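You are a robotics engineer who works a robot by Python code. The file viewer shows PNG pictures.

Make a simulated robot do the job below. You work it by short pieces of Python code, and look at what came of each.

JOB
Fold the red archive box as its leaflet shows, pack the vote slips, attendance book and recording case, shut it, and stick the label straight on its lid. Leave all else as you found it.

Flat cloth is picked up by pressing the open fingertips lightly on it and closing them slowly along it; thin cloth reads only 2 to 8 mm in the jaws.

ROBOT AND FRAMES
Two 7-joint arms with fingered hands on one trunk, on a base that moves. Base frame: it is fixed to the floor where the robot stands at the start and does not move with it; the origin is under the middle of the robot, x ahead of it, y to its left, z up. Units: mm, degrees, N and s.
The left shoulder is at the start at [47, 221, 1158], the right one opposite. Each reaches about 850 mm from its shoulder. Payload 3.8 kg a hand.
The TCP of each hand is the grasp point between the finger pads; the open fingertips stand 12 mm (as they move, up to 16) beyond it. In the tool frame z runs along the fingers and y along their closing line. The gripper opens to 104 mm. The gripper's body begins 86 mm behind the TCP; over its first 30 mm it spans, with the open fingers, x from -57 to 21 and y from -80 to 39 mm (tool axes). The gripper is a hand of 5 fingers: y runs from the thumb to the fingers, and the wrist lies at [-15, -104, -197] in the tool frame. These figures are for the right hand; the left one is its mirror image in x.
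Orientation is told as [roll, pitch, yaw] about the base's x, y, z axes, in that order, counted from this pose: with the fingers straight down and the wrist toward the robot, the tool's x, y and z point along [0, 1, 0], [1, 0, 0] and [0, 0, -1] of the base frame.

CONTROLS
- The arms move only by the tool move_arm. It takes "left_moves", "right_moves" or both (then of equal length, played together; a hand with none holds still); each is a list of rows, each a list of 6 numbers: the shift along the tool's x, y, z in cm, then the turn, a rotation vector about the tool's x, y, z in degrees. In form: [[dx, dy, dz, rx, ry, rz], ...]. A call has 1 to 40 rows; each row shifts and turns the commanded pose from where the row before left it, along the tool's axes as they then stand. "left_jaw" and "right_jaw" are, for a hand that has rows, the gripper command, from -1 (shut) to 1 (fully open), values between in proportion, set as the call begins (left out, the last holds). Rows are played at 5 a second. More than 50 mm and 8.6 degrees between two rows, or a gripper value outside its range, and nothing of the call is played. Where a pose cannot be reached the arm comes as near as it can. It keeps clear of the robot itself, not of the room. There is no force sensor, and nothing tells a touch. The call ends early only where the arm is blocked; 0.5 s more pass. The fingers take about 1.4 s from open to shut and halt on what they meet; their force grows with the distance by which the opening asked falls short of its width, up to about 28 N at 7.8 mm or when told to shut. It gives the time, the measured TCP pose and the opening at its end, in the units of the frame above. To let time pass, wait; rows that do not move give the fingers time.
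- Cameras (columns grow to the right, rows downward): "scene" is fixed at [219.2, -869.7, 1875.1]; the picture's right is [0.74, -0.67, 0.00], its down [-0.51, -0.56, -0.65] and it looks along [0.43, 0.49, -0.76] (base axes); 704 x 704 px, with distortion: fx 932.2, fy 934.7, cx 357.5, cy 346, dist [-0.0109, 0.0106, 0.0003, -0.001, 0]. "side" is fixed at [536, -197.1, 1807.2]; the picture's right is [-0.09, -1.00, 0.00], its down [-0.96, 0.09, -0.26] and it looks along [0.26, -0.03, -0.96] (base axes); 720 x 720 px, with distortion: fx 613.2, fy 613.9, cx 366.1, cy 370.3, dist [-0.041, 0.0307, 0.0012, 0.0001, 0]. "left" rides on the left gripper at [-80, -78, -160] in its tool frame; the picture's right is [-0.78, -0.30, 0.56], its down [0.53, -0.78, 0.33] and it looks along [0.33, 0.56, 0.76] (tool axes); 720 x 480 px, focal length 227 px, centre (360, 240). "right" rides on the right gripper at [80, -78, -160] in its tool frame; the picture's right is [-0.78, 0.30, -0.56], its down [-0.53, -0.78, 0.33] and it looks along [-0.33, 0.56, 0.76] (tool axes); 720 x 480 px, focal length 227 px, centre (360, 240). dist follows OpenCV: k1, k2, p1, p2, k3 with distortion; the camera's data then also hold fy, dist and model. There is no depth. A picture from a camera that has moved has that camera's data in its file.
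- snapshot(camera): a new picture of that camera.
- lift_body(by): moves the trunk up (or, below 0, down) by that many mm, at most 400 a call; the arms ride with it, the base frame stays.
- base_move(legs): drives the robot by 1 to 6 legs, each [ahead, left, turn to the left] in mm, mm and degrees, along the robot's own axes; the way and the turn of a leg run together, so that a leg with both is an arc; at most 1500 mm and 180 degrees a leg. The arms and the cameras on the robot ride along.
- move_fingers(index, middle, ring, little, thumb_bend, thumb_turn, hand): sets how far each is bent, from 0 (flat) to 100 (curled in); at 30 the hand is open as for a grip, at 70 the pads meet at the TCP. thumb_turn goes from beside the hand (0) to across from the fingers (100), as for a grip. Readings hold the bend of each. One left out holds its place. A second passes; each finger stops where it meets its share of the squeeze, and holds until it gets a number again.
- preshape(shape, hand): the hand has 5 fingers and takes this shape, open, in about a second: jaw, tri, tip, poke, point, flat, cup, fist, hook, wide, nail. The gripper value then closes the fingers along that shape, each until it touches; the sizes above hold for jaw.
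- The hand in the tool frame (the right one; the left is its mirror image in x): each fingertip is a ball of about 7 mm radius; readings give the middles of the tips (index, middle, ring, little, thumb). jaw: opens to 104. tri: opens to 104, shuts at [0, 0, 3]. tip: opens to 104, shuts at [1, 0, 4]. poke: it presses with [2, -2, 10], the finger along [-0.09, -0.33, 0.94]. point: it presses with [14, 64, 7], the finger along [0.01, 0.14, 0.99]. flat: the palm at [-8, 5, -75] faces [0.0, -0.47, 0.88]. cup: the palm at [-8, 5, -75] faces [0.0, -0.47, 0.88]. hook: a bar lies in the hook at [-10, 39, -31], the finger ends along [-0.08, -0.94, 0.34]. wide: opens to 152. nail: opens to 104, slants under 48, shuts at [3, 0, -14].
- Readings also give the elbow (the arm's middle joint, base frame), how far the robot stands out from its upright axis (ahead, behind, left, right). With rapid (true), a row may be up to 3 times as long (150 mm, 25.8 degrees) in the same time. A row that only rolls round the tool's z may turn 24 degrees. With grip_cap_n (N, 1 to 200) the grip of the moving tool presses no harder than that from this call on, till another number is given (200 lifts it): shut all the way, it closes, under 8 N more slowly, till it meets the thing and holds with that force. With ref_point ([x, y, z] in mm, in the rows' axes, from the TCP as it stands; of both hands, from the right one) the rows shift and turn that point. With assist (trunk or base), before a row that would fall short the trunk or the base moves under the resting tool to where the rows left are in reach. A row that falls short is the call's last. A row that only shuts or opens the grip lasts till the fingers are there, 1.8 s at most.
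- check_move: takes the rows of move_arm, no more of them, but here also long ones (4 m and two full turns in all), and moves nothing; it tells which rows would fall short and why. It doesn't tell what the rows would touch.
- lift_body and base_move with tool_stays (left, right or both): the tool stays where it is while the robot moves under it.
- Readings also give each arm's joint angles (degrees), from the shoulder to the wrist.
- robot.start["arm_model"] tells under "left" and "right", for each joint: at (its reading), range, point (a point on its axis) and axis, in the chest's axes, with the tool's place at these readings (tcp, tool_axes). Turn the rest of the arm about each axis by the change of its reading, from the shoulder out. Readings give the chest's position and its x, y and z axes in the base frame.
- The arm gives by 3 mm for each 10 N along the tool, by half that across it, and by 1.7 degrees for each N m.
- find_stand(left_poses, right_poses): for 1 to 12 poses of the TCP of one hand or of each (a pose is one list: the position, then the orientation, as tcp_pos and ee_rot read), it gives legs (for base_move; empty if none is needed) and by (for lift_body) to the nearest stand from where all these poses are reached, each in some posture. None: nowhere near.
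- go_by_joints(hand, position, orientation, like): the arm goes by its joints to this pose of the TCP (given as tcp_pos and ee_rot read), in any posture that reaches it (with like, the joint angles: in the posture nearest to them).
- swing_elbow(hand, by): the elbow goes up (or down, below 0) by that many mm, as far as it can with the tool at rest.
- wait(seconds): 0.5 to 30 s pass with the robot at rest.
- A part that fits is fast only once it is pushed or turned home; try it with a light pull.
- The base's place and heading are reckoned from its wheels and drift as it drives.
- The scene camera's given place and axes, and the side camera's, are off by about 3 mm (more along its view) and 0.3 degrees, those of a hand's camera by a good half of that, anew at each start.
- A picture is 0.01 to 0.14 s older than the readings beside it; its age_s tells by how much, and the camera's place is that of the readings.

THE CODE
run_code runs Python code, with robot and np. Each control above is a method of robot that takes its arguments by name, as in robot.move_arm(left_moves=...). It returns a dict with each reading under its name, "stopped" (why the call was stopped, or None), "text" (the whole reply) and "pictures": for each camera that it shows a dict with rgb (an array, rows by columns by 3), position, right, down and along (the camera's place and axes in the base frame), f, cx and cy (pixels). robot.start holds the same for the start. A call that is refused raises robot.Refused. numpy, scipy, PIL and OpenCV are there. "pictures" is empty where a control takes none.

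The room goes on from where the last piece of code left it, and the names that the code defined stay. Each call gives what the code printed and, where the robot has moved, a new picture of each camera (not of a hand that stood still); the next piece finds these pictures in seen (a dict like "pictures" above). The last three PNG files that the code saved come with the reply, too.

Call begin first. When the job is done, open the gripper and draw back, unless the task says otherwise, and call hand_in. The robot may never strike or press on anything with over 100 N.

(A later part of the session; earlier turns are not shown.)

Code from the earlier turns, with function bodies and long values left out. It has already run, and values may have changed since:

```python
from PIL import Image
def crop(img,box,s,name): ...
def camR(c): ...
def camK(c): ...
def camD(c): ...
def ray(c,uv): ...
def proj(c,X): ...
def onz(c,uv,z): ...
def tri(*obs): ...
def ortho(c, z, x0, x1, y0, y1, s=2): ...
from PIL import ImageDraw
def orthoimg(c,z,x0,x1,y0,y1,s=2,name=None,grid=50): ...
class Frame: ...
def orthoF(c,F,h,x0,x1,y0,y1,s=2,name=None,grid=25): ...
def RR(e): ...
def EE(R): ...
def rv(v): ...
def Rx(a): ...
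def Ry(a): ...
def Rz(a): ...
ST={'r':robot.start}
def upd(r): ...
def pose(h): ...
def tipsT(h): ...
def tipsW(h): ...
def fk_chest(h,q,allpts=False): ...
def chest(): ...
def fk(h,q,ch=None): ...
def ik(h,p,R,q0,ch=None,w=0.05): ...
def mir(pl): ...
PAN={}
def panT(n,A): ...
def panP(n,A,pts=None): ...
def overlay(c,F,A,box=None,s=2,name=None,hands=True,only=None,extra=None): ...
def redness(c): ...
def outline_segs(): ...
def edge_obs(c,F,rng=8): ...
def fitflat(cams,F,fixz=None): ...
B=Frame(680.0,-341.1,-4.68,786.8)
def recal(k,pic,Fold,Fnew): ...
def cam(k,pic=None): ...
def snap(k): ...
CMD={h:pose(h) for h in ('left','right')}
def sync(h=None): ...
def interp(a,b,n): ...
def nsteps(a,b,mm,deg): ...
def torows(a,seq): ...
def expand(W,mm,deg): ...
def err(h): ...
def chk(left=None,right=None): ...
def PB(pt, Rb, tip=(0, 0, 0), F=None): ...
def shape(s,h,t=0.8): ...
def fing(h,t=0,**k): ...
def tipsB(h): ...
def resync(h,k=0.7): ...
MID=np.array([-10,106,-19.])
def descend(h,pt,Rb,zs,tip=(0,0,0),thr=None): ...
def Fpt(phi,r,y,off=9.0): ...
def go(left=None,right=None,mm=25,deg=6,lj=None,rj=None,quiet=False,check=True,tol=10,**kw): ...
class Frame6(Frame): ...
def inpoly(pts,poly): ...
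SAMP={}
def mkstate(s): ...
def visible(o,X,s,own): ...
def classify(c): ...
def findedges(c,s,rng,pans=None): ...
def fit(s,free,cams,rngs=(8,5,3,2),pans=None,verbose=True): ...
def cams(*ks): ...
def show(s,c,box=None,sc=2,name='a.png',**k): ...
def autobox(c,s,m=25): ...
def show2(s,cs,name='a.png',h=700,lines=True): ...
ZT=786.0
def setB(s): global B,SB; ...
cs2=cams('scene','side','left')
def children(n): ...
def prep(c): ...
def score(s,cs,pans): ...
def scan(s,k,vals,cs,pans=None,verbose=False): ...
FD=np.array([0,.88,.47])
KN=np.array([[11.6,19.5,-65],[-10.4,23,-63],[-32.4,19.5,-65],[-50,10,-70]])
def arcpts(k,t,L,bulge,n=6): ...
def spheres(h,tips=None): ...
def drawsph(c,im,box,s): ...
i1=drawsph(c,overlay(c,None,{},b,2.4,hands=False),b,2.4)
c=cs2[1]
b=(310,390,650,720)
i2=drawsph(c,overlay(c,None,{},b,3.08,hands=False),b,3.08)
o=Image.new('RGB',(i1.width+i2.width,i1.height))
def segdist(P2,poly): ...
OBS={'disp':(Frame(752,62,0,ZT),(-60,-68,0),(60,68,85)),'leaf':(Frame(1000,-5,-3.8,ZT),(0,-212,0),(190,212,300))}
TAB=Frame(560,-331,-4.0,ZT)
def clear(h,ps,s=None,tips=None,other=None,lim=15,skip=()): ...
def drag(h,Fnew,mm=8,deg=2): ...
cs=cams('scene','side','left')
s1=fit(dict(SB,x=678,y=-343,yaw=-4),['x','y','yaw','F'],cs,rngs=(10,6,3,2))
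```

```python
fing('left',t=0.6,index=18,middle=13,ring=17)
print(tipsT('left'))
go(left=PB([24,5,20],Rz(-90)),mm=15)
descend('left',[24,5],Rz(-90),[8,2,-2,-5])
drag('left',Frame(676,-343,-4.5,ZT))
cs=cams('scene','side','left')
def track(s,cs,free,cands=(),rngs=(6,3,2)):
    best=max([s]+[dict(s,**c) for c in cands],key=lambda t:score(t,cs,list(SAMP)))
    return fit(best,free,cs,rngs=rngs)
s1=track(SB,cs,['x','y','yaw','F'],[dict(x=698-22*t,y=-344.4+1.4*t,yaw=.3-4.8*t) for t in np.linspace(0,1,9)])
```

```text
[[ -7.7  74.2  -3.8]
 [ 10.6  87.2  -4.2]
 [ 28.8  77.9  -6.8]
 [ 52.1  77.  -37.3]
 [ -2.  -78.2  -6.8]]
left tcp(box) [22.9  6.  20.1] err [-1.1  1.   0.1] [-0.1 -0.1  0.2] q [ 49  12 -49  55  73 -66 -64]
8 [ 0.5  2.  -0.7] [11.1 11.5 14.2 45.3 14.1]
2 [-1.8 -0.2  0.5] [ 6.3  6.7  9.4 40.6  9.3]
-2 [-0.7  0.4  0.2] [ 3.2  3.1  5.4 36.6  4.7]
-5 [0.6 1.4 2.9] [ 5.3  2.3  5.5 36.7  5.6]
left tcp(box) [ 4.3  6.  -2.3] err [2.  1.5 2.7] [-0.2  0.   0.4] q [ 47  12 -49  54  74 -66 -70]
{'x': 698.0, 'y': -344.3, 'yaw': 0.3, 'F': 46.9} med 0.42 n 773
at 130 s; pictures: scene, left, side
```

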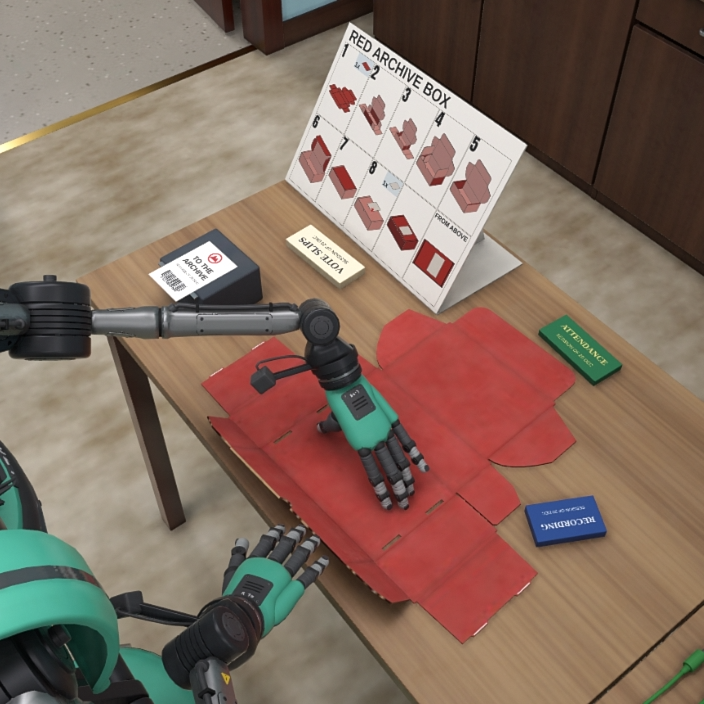

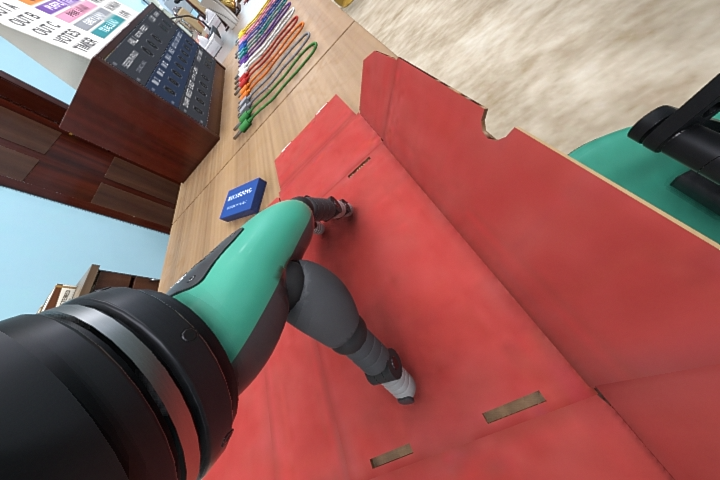

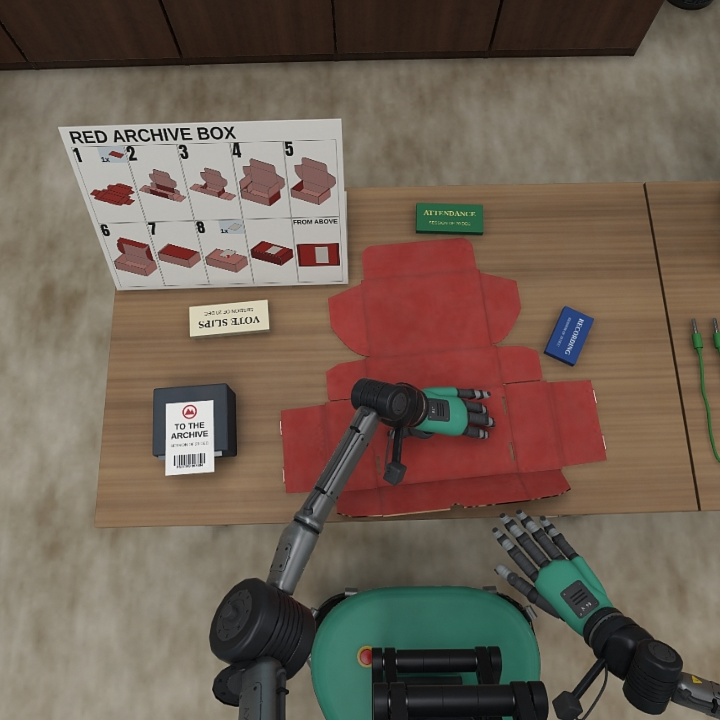

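```python
setB(s1)
go(left=PB([25,5,30],Rz(-90)),mm=15); resync('left')
shape('jaw','left',0.5)
descend('left',[25,5],Rz(-90),[14,7,1.5])
def Fpose(a,y=-12,r=58):
    return PB(Fpt(a,r,y),Rz(22)@Ry(-12+max(0,a-60)*0.42),MID)
for a in (60,90,110,130,150): print(a,clear('right',Fpose(a),dict(SB,F=a)))
go(right=[PB([-150,-20,55],Rz(22)@Ry(-12),MID),Fpose(30)],mm=15)
go(right=[Fpose(a) for a in range(40,111,10)],mm=8)
print(err('left'),tipsB('right'))
def meas(k,lo,hi,free=(),ks=('scene','side','left'),s=None):
    global cs
    cs=cams(*ks); s=dict(s or SB)
    s=fit(s,['x','y','yaw'],cs,rngs=(8,4,2),pans=[p for p in SAMP if p not in children(k)],verbose=False)
    s=scan(s,k,np.arange(lo,hi,2),cs,verbose=True); return fit(s,['x','y','yaw',k,*free],cs,rngs=(3,2))
s1=meas('F',70,130)
go(right=[Fpose(a) for a in (100,90,80,70,60,50)],mm=10)
s2=meas('F',40,110,s=s1)
```

```text
left tcp(box) [26.9  5.5 28.3] err [ 1.9  0.5 -1.7] [0.2 0.  0.3] q [ 50  13 -50  56  74 -66 -63]
14 [-2.2 -0.3 -0.5] [ 8.9  9.5 13.3 32.8 11.3]
7 [-1.5  0.5  1.8] [ 4.3  4.9  8.7 28.2  6.5]
1.5 [-0.9 -1.2  5.7] [ 3.5  5.2  8.1 27.7  4.1]
60 {'F': ('tip2', 0.2)}
90 {'F': ('tip2', 0.5)}
110 {'F': ('tip1', 1.3)}
130 {'F': ('tip1', 1.0)}
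150 {'F': ('tip1', 0.7)}
right tcp(box) [-227.   -40.4  -21.4] err [-1.5 -0.3 -1. ] [ 0.1  0.3 -0.1] q [  6  49 -66 123 -22 -47  63]
right tcp(box) [-169.1  -42.9   53. ] err [-2.4  0.2 -1.4] [-0.2  0.2  0.4] q [ 30  41 -62 122  25 -75  41]
(array([ 0.8, -1.3,  6.7]), array([-0.9, -0.5,  0.6])) [[ -81.7    5.5   61.7]
 [ -66.1  -11.5   55.1]
 [ -63.5  -34.9   60.6]
 [ -75.3  -63.7   73.7]
 [-125.3   19.    89.9]]
F [(106, 100), (112, 86), (110, 85), (108, 83), (104, 71)]
{'x': 701.6, 'y': -343.8, 'yaw': -0.7, 'F': 105.4} med 0.61 n 756
right tcp(box) [-216.6  -40.    -3.2] err [-1.7  0.1 -0.2] [0.1 0.  0.1] q [  8  49 -65 125 -18 -48  60]
F [(70, 141), (72, 140), (68, 133), (74, 121), (84, 108)]
{'x': 702.4, 'y': -343.4, 'yaw': -0.9, 'F': 68.7} med 0.54 n 725
at 144 s; pictures: scene, right, left, side
```

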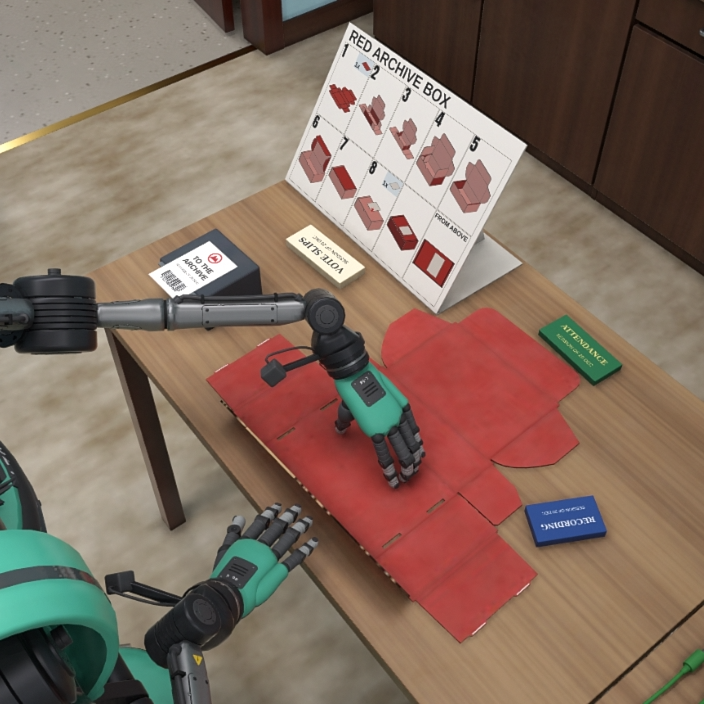

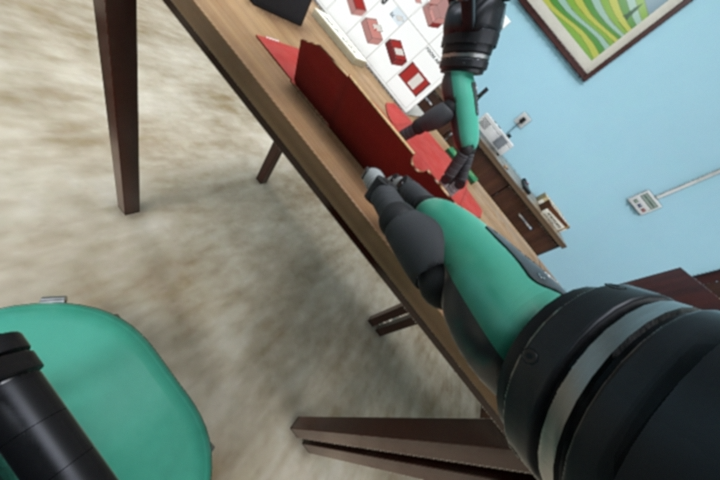

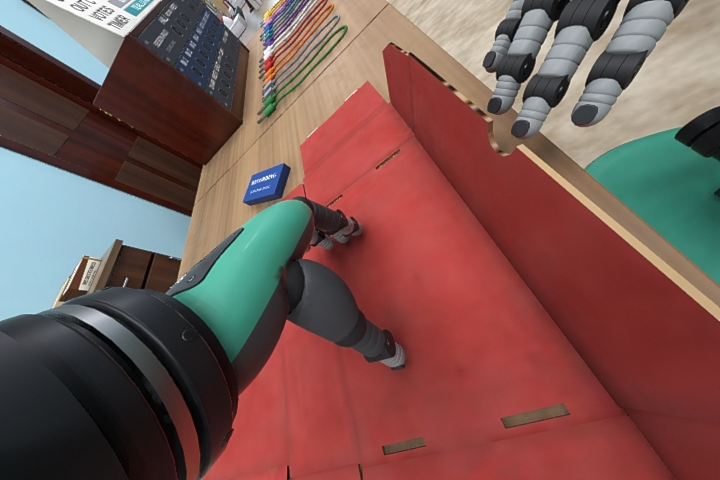

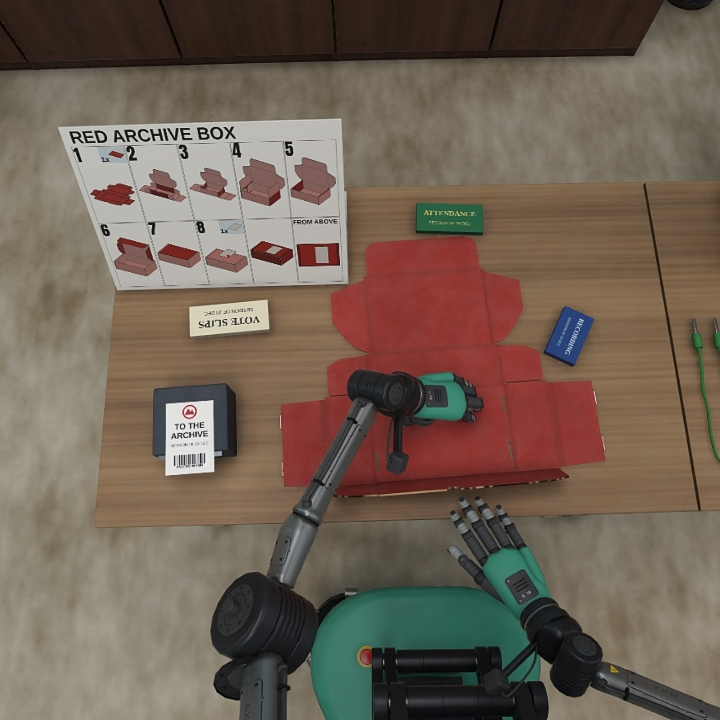

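```python
setB(s2)
go(left=(CMD['left'][0]+[0,0,-1.5],CMD['left'][1]))
go(right=[Fpose(a) for a in range(60,131,10)],mm=8)
print(err('left'),tipsB('right')[1:3])
s1=meas('F',100,150)
upd(robot.wait(seconds=5))
go(right=[Fpose(a) for a in (120,110,100,90,80,70,60)],mm=10)
s2=meas('F',60,120,s=s1)
upd(robot.wait(seconds=10))
s2=meas('F',60,120,s=s2)
```

```text
left tcp(box) [20.7  3.4  6.5] err [ 0.3 -1.2  6.5] [-1.  -0.4  0.2] q [ 49  11 -49  51  75 -64 -68]
right tcp(box) [-148.9  -42.3   64.2] err [-2.   0.4  1.4] [0.  0.2 0.2] q [ 36  33 -59 114  34 -84  37]
(array([ 0.4, -0.8,  6.3]), array([-1. , -0.4,  0.4])) [[-45.1 -10.6  51.1]
 [-43.  -35.2  57.4]]
F [(124, 87), (122, 87), (132, 80), (126, 76), (130, 76)]
{'x': 704.4, 'y': -343.8, 'yaw': -1.7, 'F': 125.4} med 0.59 n 690
right tcp(box) [-208.2  -40.     4. ] err [-0.7  0.1 -0.1] [-0.1  0.3  0. ] q [ 10  48 -66 125 -16 -51  60]
F [(98, 126), (100, 124), (102, 124), (96, 119), (94, 112)]
{'x': 704.3, 'y': -343.8, 'yaw': -1.6, 'F': 97.6} med 0.57 n 822
F [(96, 150), (100, 131), (94, 130), (102, 129), (98, 120)]
{'x': 704.4, 'y': -343.9, 'yaw': -1.6, 'F': 96.5} med 0.62 n 818
at 173 s; pictures: scene, right, left, side
```

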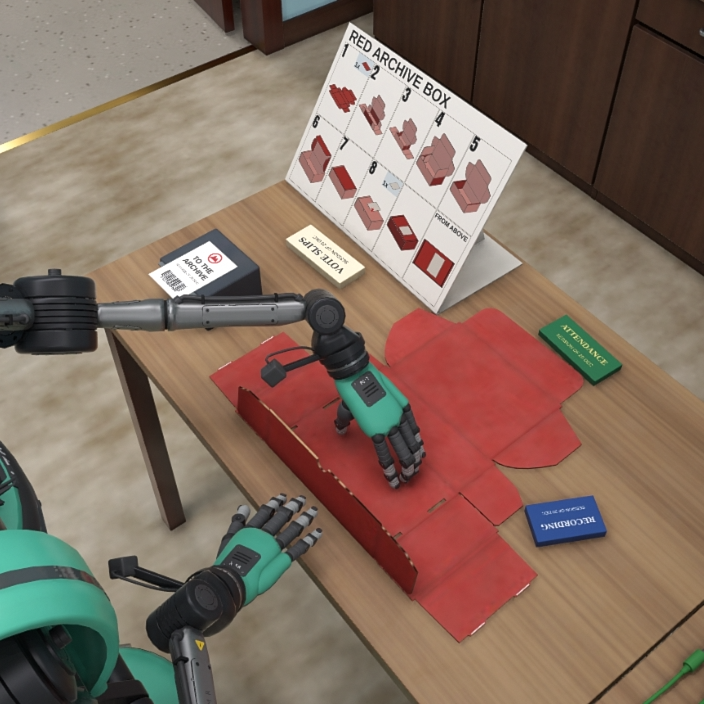

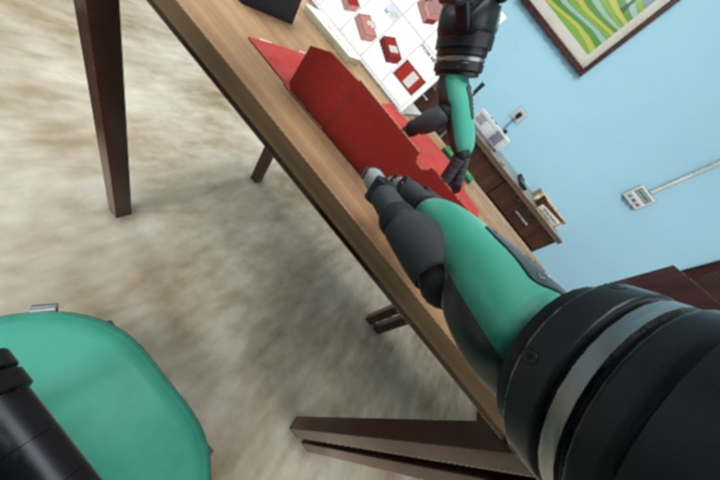

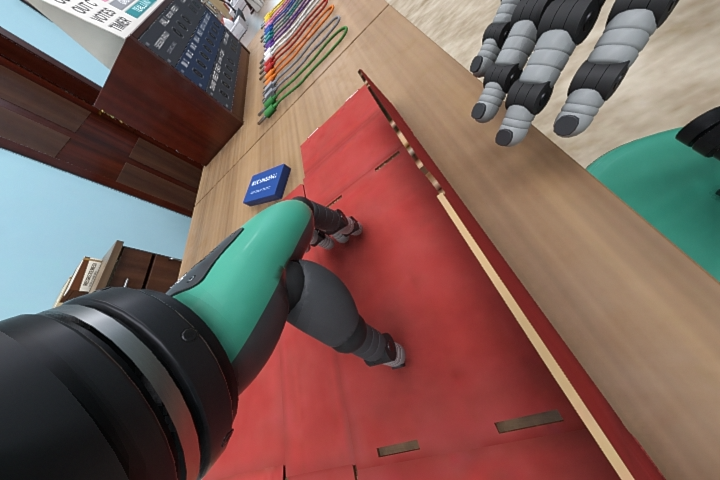

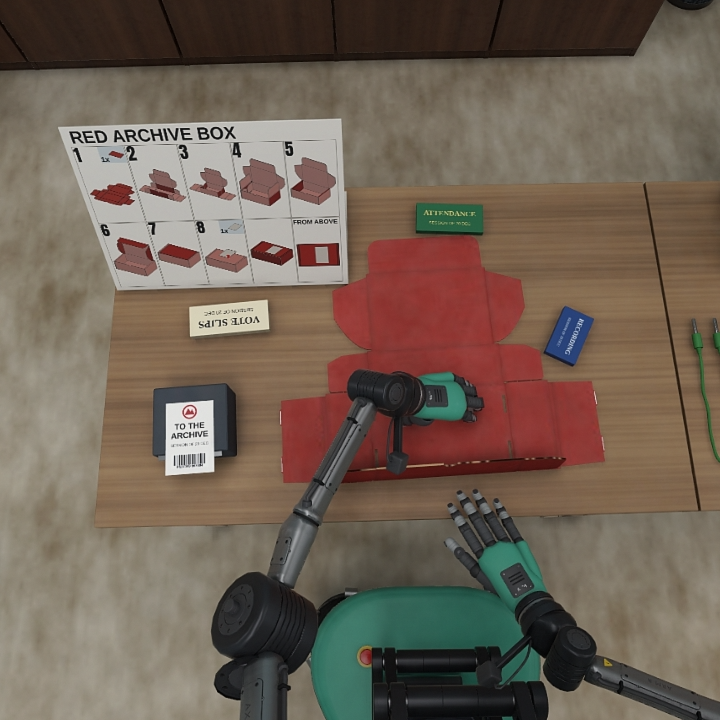

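```python
setB(s2)
Bt=Frame(606.5,-338,-4.0,ZT)
go(right=PB([-110,-150,70],Rz(35)@Ry(-15),MID,F=Bt),mm=25)
go(left=PB([22,3,28],Rz(-90)),mm=12); resync('left')
Rl=Ry(22)@Rz(-90)
for x in (-50,-56,-62): print(x,clear('left',PB([x,0,28],Rl),SB))
```

```text
right tcp(box) [-302.  -186.1   23.7] err [-0.3  0.1 -0.5] [-0.1  0.1  0. ] q [-12  89 -55 135 -58 -28 107]
left tcp(box) [22.   1.3 30. ] err [-0.  -1.7  2. ] [-0.  -0.1 -0.2] q [ 52  11 -49  53  74 -67 -66]
-50 {'table': ('tip2', 10.6), 'base': ('tip2', 9.5), 'F': ('tip0', 7.1)}
-56 {'table': ('tip2', 10.6), 'base': ('tip2', 9.5), 'F': ('tip0', 1.2)}
-62 {'table': ('tip2', 10.6), 'base': ('tip2', 9.5), 'F': ('tip0', -4.8)}
at 179 s; pictures: scene, right, left, side
```

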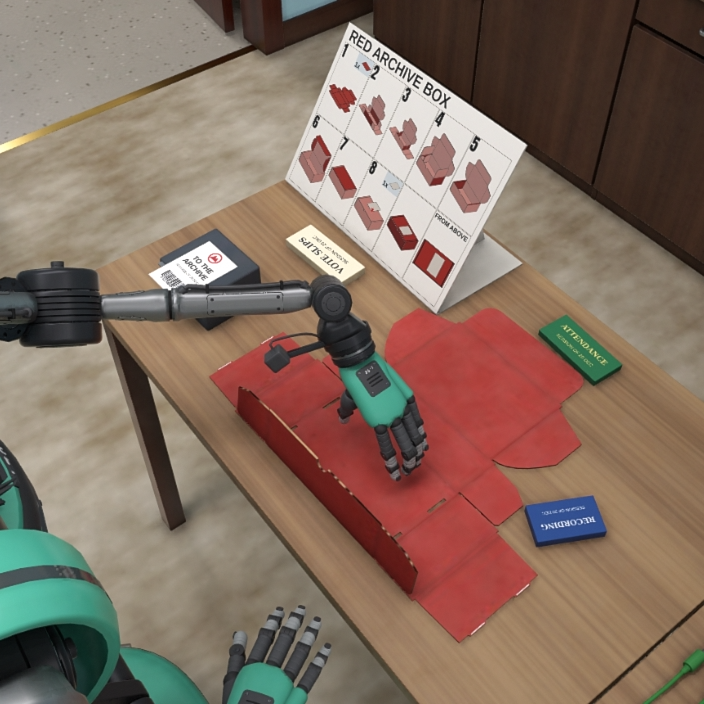

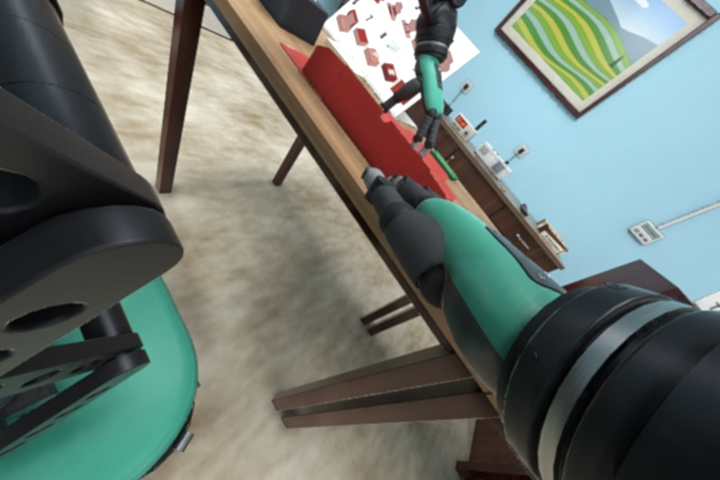

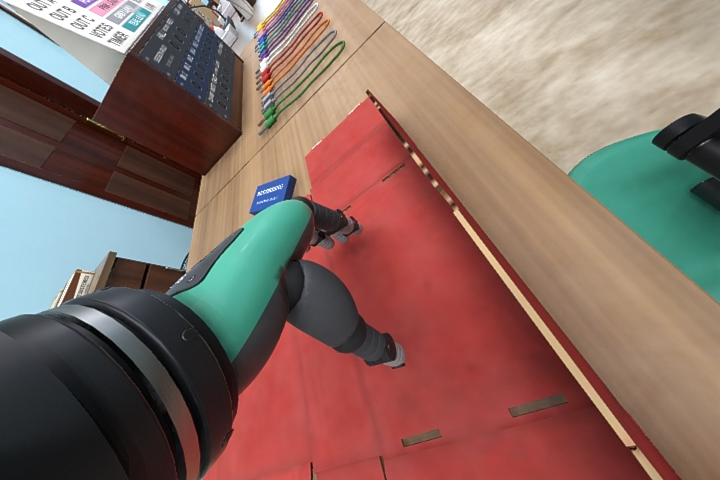

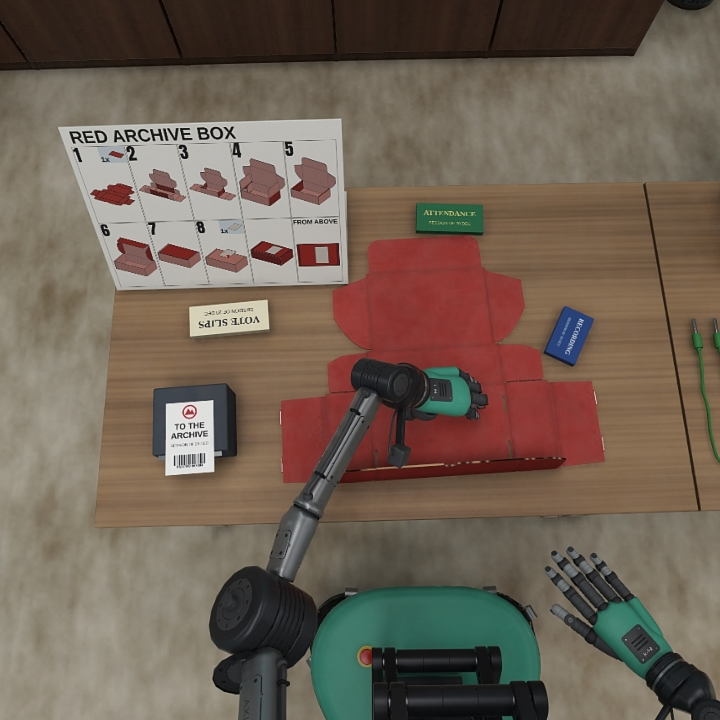

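```python
Rl=Ry(22)@Rz(-87)
go(left=[PB([-30,0,30],Rl),PB([-60,0,28],Rl)],mm=12)
drag('left',Bt,mm=8)
cs=cams('scene','side','left')
s1=track(dict(SB,x=606.5,y=-338,yaw=-4),cs,['x','y','yaw','F'],[dict(x=606.5+dx,y=-338+dy) for dx in (-6,0,6) for dy in (-6,0,6)])
```

```text
left tcp(box) [-61.    1.6  27.8] err [-1.   1.6 -0.2] [0.2 0.1 0. ] q [ 48  11 -48  55  79 -80 -53]
left tcp(box) [-159.4    7.    27.4] err [-1.4  1.4 -0.6] [ 0.1 -0.3  0.2] q [ 35  24 -51  86  78 -78 -40]
{'x': 608.8, 'y': -339.0, 'yaw': -3.2, 'F': 89.5} med 0.67 n 848
at 188 s; pictures: scene, left, side
```

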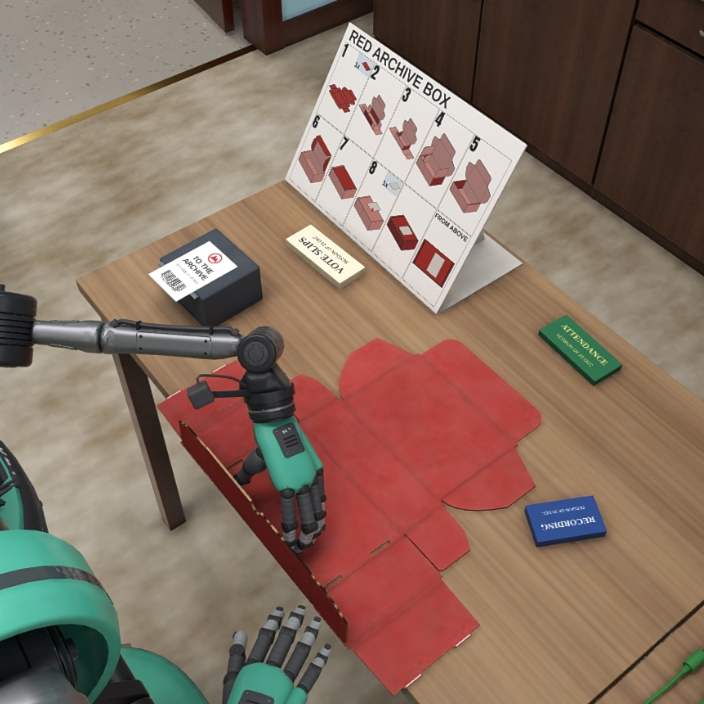

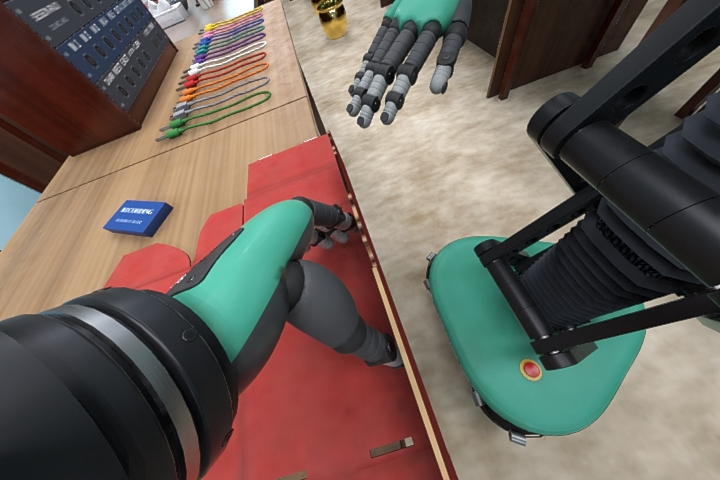

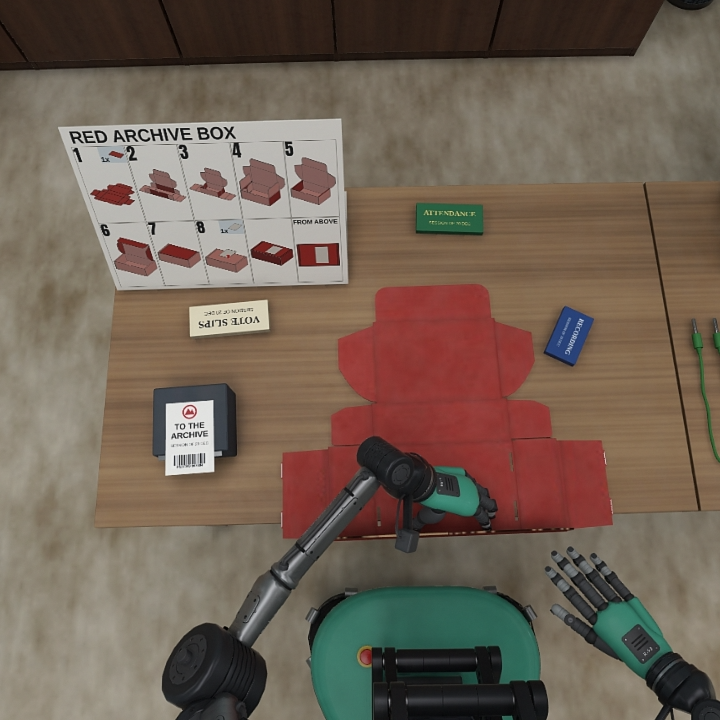

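```python
setB(s1)
go(left=[PB([-30,0,35],Ry(15)@Rz(-87)),PB([116,0,30],Ry(6)@Rz(-88))],mm=20); resync('left')
descend('left',[116,0],Ry(6)@Rz(-88),[16,8,2])
def Bpose(a,r=135,y=-30,off=10):
    t=np.radians(a); return PB([74.5-r*np.cos(t)-off*np.sin(t),y,-2+r*np.sin(t)-off*np.cos(t)],Rz(25)@Ry(-20),MID)
def tilt(s,a):
    # base tilted about the back crease
    o=B.w([74.5-74.5*np.cos(np.radians(a)),0,74.5*np.sin(np.radians(a))]); return dict(s,x=o[0],y=o[1],z=o[2],pitch=a,K=a)
for a in (0,20,35,42): print(a,clear('right',Bpose(a),tilt(SB,a)),clear('left',CMD['left'],tilt(SB,a),lim=40))
go(right=[PB([-105,-70,30],Rz(30)@Ry(-20),MID),PB([-105,-55,-22],Rz(28)@Ry(-20),MID),PB([-63,-30,-22],Rz(25)@Ry(-20),MID)],mm=15)
print(tipsB('right'))
```

```text
left tcp(box) [115.1   2.   31.1] err [-0.9  2.   1.1] [0.2 0.1 0.2] q [ 54   7 -48  44  76 -72 -67]
16 [-2.2 -0.5 -0.6] [12.5  9.9 12.  29.8 14.5]
8 [-1.6 -1.9  2. ] [ 7.6  5.   7.2 24.9  8.6]
2 [-1.3 -0.3  6. ] [ 6.5  5.1  6.4 24.2  5.6]
0 {'table': ('tip2', 1.9), 'base': ('f2', -8.1), 'F': ('f2', -8.0)} {'table': ('tip1', -9.3), 'base': ('tip0', 29.3), 'K': ('tip4', -7.4), 'lid': ('tip2', -6.0), 'dR': ('f2', 36.9)}
20 {'base': ('f2', -3.0), 'F': ('f2', -3.0)} {'table': ('tip1', -9.3), 'base': ('tip0', 29.3), 'K': ('tip4', -7.4), 'lid': ('tip2', -6.0), 'dR': ('f2', 36.9)}
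35 {'base': ('f2', 1.0), 'F': ('f2', 1.0)} {'table': ('tip1', -9.3), 'base': ('tip0', 29.3), 'F': ('cam', 36.8), 'K': ('tip4', -7.4), 'lid': ('tip2', -6.0), 'dR': ('f2', 36.9)}
42 {'base': ('tip2', 1.1), 'F': ('f2', 2.8)} {'table': ('tip1', -9.3), 'base': ('tip0', 29.3), 'F': ('cam', 16.7), 'K': ('tip4', -7.4), 'lid': ('tip2', -6.0), 'eFL': ('cam', 30.8), 'dR': ('f2', 36.9)}
right tcp(box) [-152.5  -59.3  -77.3] err [-0.9  1.  -1.2] [-0.6  0.1  0.2] q [ -4  45 -64 110 -52 -36  84]
[[ -82.9  -13.4  -21.7]
 [ -63.8  -28.9  -23.9]
 [ -62.2  -53.3  -21.4]
 [ -77.4  -84.4  -21.5]
 [-135.4   -5.9  -14.3]]
at 201 s; pictures: scene, right, left, side
```

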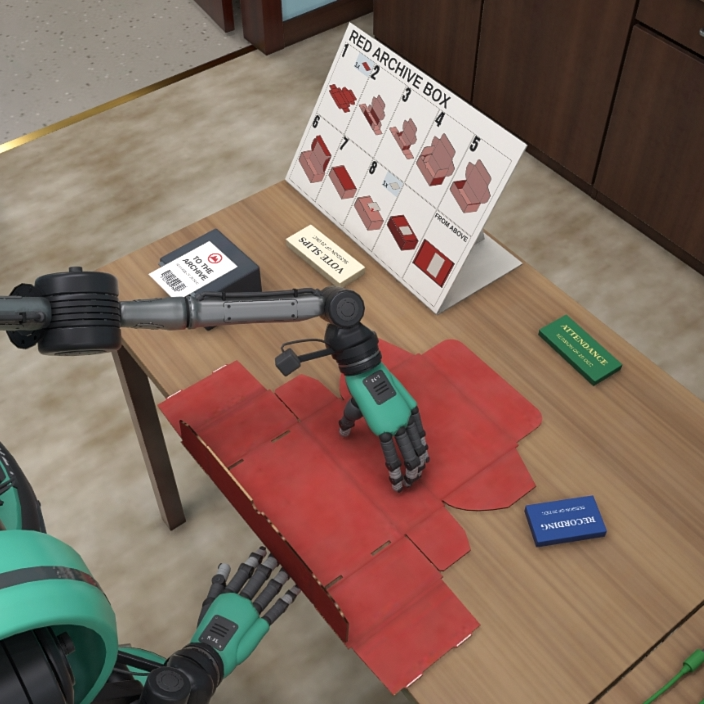

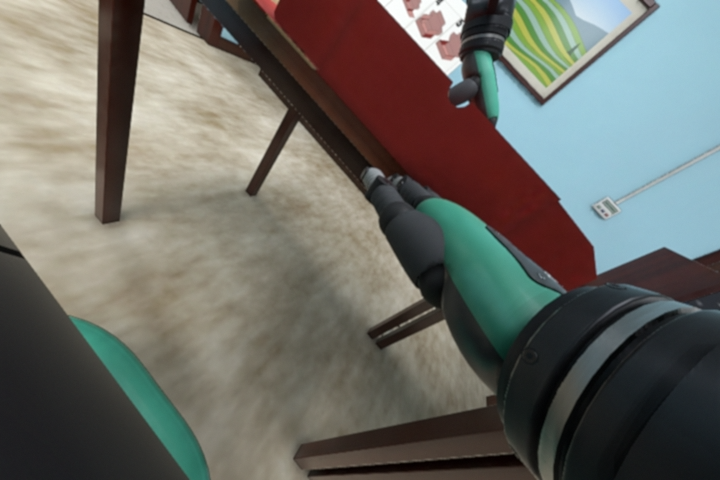

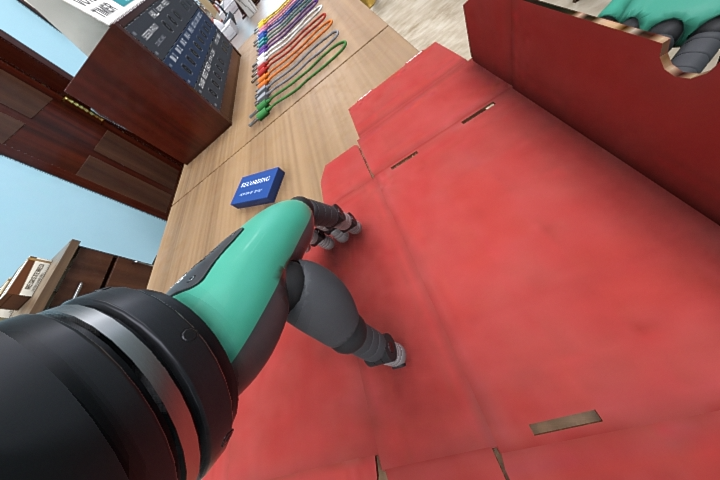

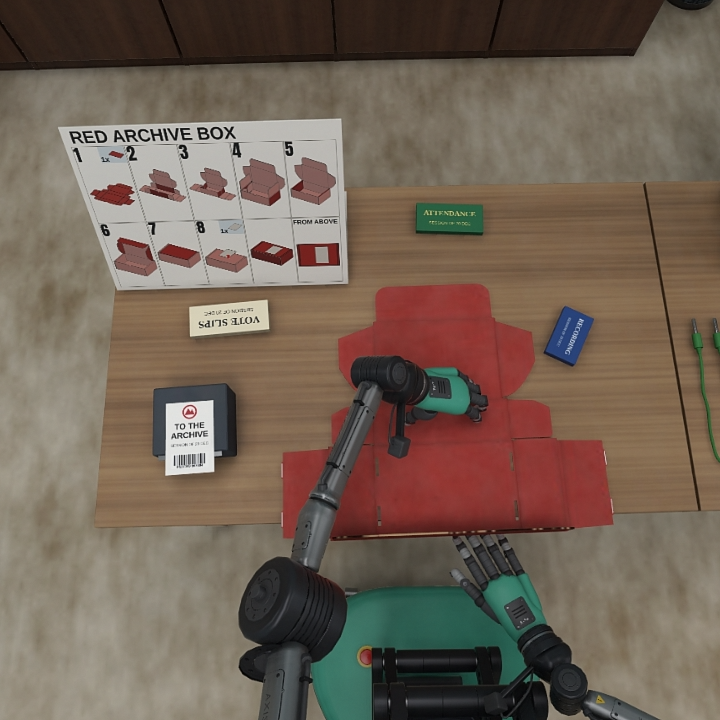

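```python
go(right=[Bpose(a) for a in (0,7,14,21,28,35,42)],mm=8)
print(err('left'),tipsB('right')[1:3])
cs=cams('scene','side','left')
sc=[(score(tilt(SB,a),cs,list(SAMP)),a) for a in range(20,50,2)]; a=max(sc)[1]; print(sorted(sc)[-3:])
s1=fit(tilt(SB,a),['x','y','z','yaw','pitch','K','F','lid'],cs,rngs=(4,2))
```

```text
right tcp(box) [-122.1  -60.5   24.8] err [-1.  -0.2 -2. ] [-0.4  0.2 -0.2] q [  4  53 -64 129 -31 -46  69]
(array([ 0. , -1.8,  7.8]), array([-1.3, -0.4,  0.2])) [[-32.8 -30.4  79.1]
 [-32.6 -54.6  78.4]]
[(np.float64(318.97728768428834), 44), (np.float64(437.7349779300632), 40), (np.float64(512.03826713753), 42)]
{'x': 625.3, 'y': -340.0, 'z': 837.5, 'yaw': -3.3, 'pitch': 41.0, 'K': 41.8, 'F': 93.1, 'lid': -0.4} med 0.65 n 764
at 210 s; pictures: scene, right, left, side
```

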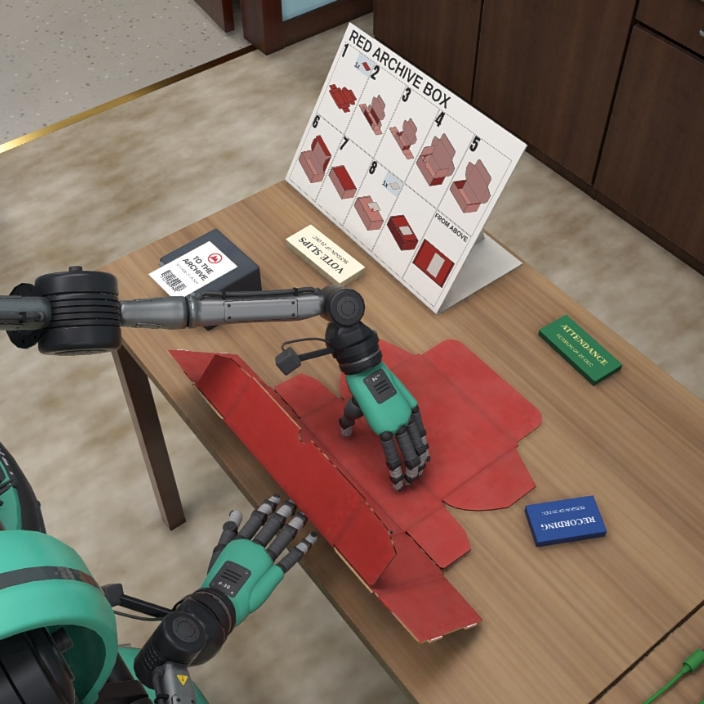

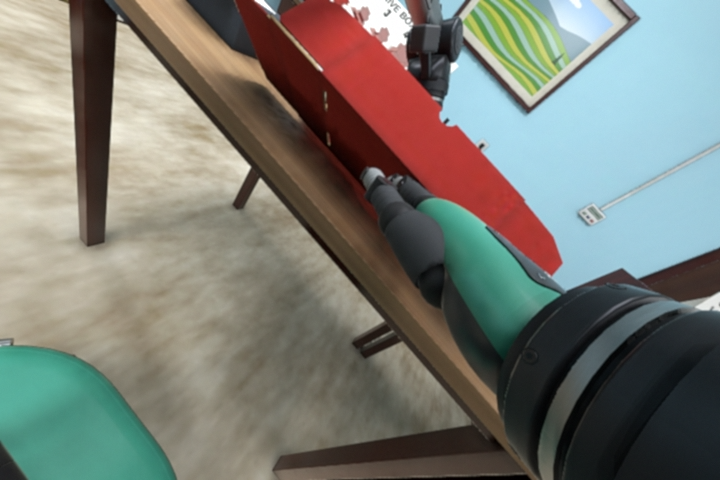

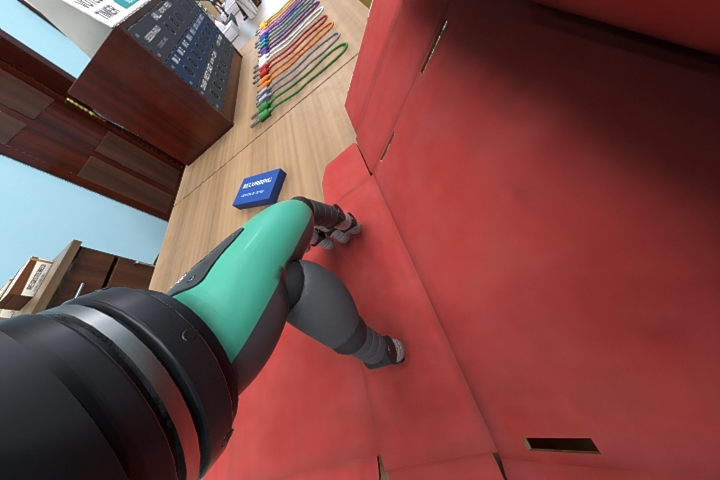

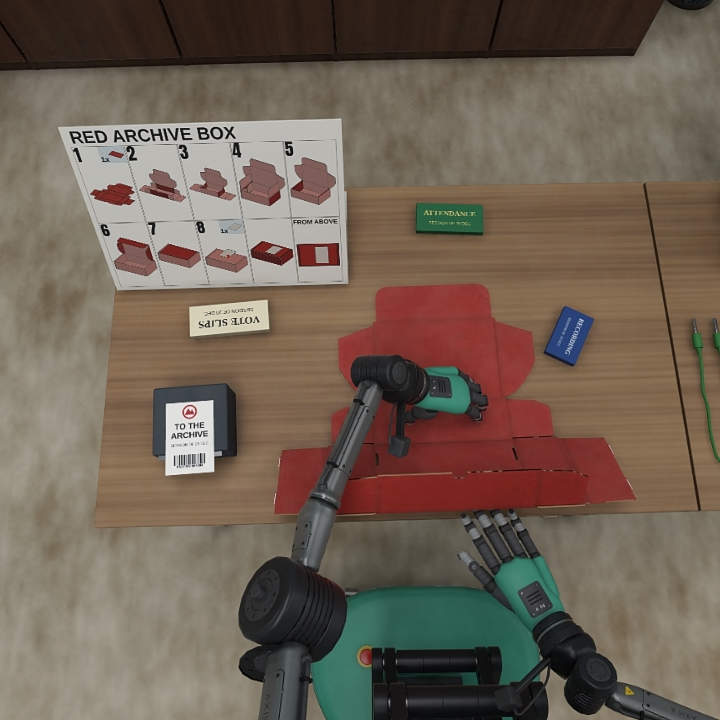

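```python
upd(robot.wait(seconds=30)); upd(robot.wait(seconds=30))
go(right=[Bpose(a) for a in (35,28,21,14,7)],mm=10)
go(right=[PB([-110,-60,5],Rz(28)@Ry(-20),MID),PB([-130,-160,80],Rz(45)@Ry(-15),MID)],mm=20)
cs=cams('scene','side','left')
sc=[(round(score(tilt(SB,a),cs,list(SAMP))),a) for a in range(0,42,2)]; a=max(sc)[1]; print(sorted(sc)[-3:])
s1=fit(tilt(SB,a),['x','y','z','yaw','pitch','K','F','lid'],cs,rngs=(4,2))
```

```text
right tcp(box) [-150.1  -62.   -50.1] err [-0.8 -1.7 -0.5] [-0.4 -0.1 -0.2] q [ -4  48 -63 116 -48 -38  80]
right tcp(box) [-208.9 -222.5   33.7] err [-2.9 -0.7 -0.5] [-0.2  0.4 -0.1] q [-12  98 -54 132 -88 -19 137]
[(353, 20), (470, 24), (522, 22)]
{'x': 614.9, 'y': -339.8, 'z': 811.3, 'yaw': -3.1, 'pitch': 19.7, 'K': 19.4, 'F': 95.4, 'lid': 0.6} med 0.51 n 726
at 281 s; pictures: scene, right, left, side
```

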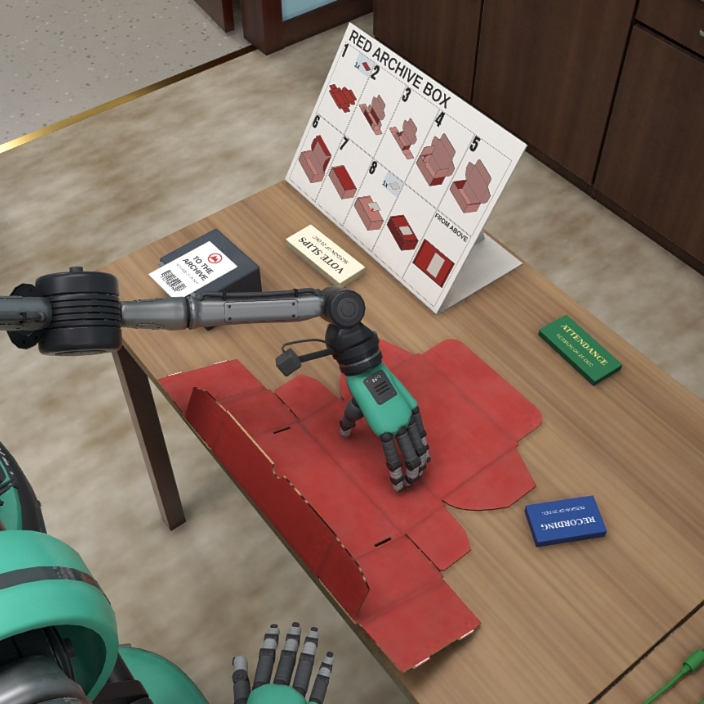

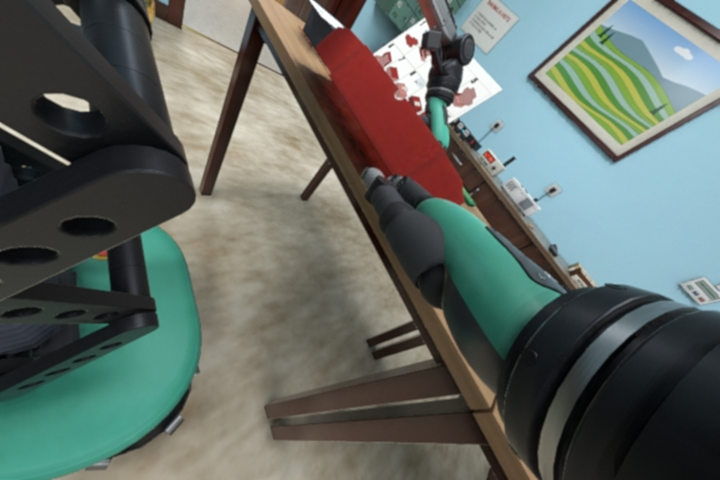

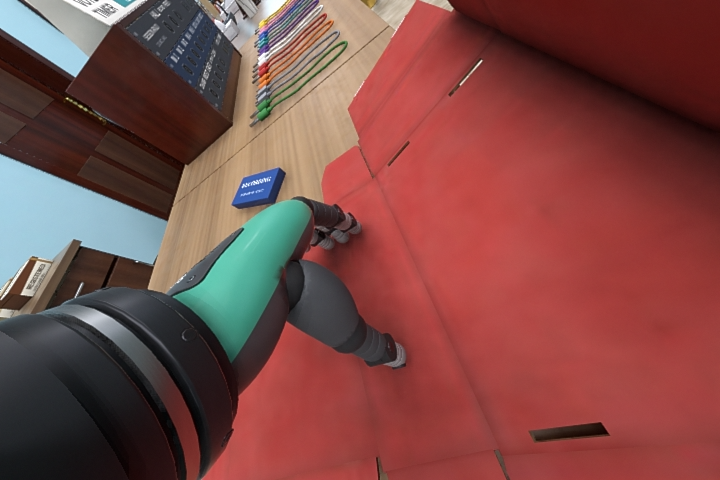

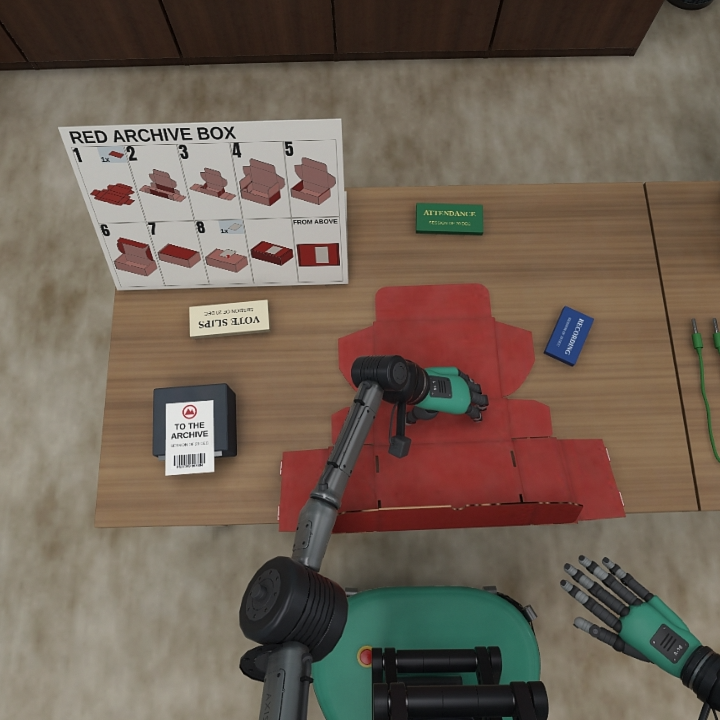

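```python
go(left=[PB([116,0,50],Ry(6)@Rz(-88))],mm=8); resync('left')
go(left=[PB([110,40,150],Rz(-70)),PB([40,230,190],Rz(-30))],mm=30)
cs=cams('scene','side','left')
def tilt2(s,a,K): t=tilt(s,a); t['K']=K; return t
sc=[(round(score(tilt2(SB,a,K),cs,list(SAMP))),a,K) for K in (20,23) for a in range(0,24,2)]; _,a,K=max(sc); print(sorted(sc)[-3:])
s1=fit(tilt2(SB,a,K),['x','y','z','yaw','pitch','K','F','lid'],cs,rngs=(4,2))
crop(cs[0]['rgb'],(130,190,400,340),5,'a.png'); crop(cs[0]['rgb'],(500,300,640,560),5,'b.png')
```

```text
left tcp(box) [113.7  -0.7  49.9] err [-2.3 -0.7 -0.1] [-0.   0.  -0.1] q [ 55   8 -47  47  75 -74 -65]
left tcp(box) [ 41.5 229.  190.9] err [ 1.5 -1.   0.9] [-0.1 -0.2 -0.2] q [ 24  63 -24 120  61 -65  11]
[(756, 20, 20), (861, 22, 20), (921, 22, 23)]
{'x': 614.3, 'y': -340.6, 'z': 813.9, 'yaw': -3.0, 'pitch': 20.1, 'K': 18.2, 'F': 93.8, 'lid': 2.1} med 0.52 n 1060
at 289 s; pictures: scene, left, side, a.png, b.png
```

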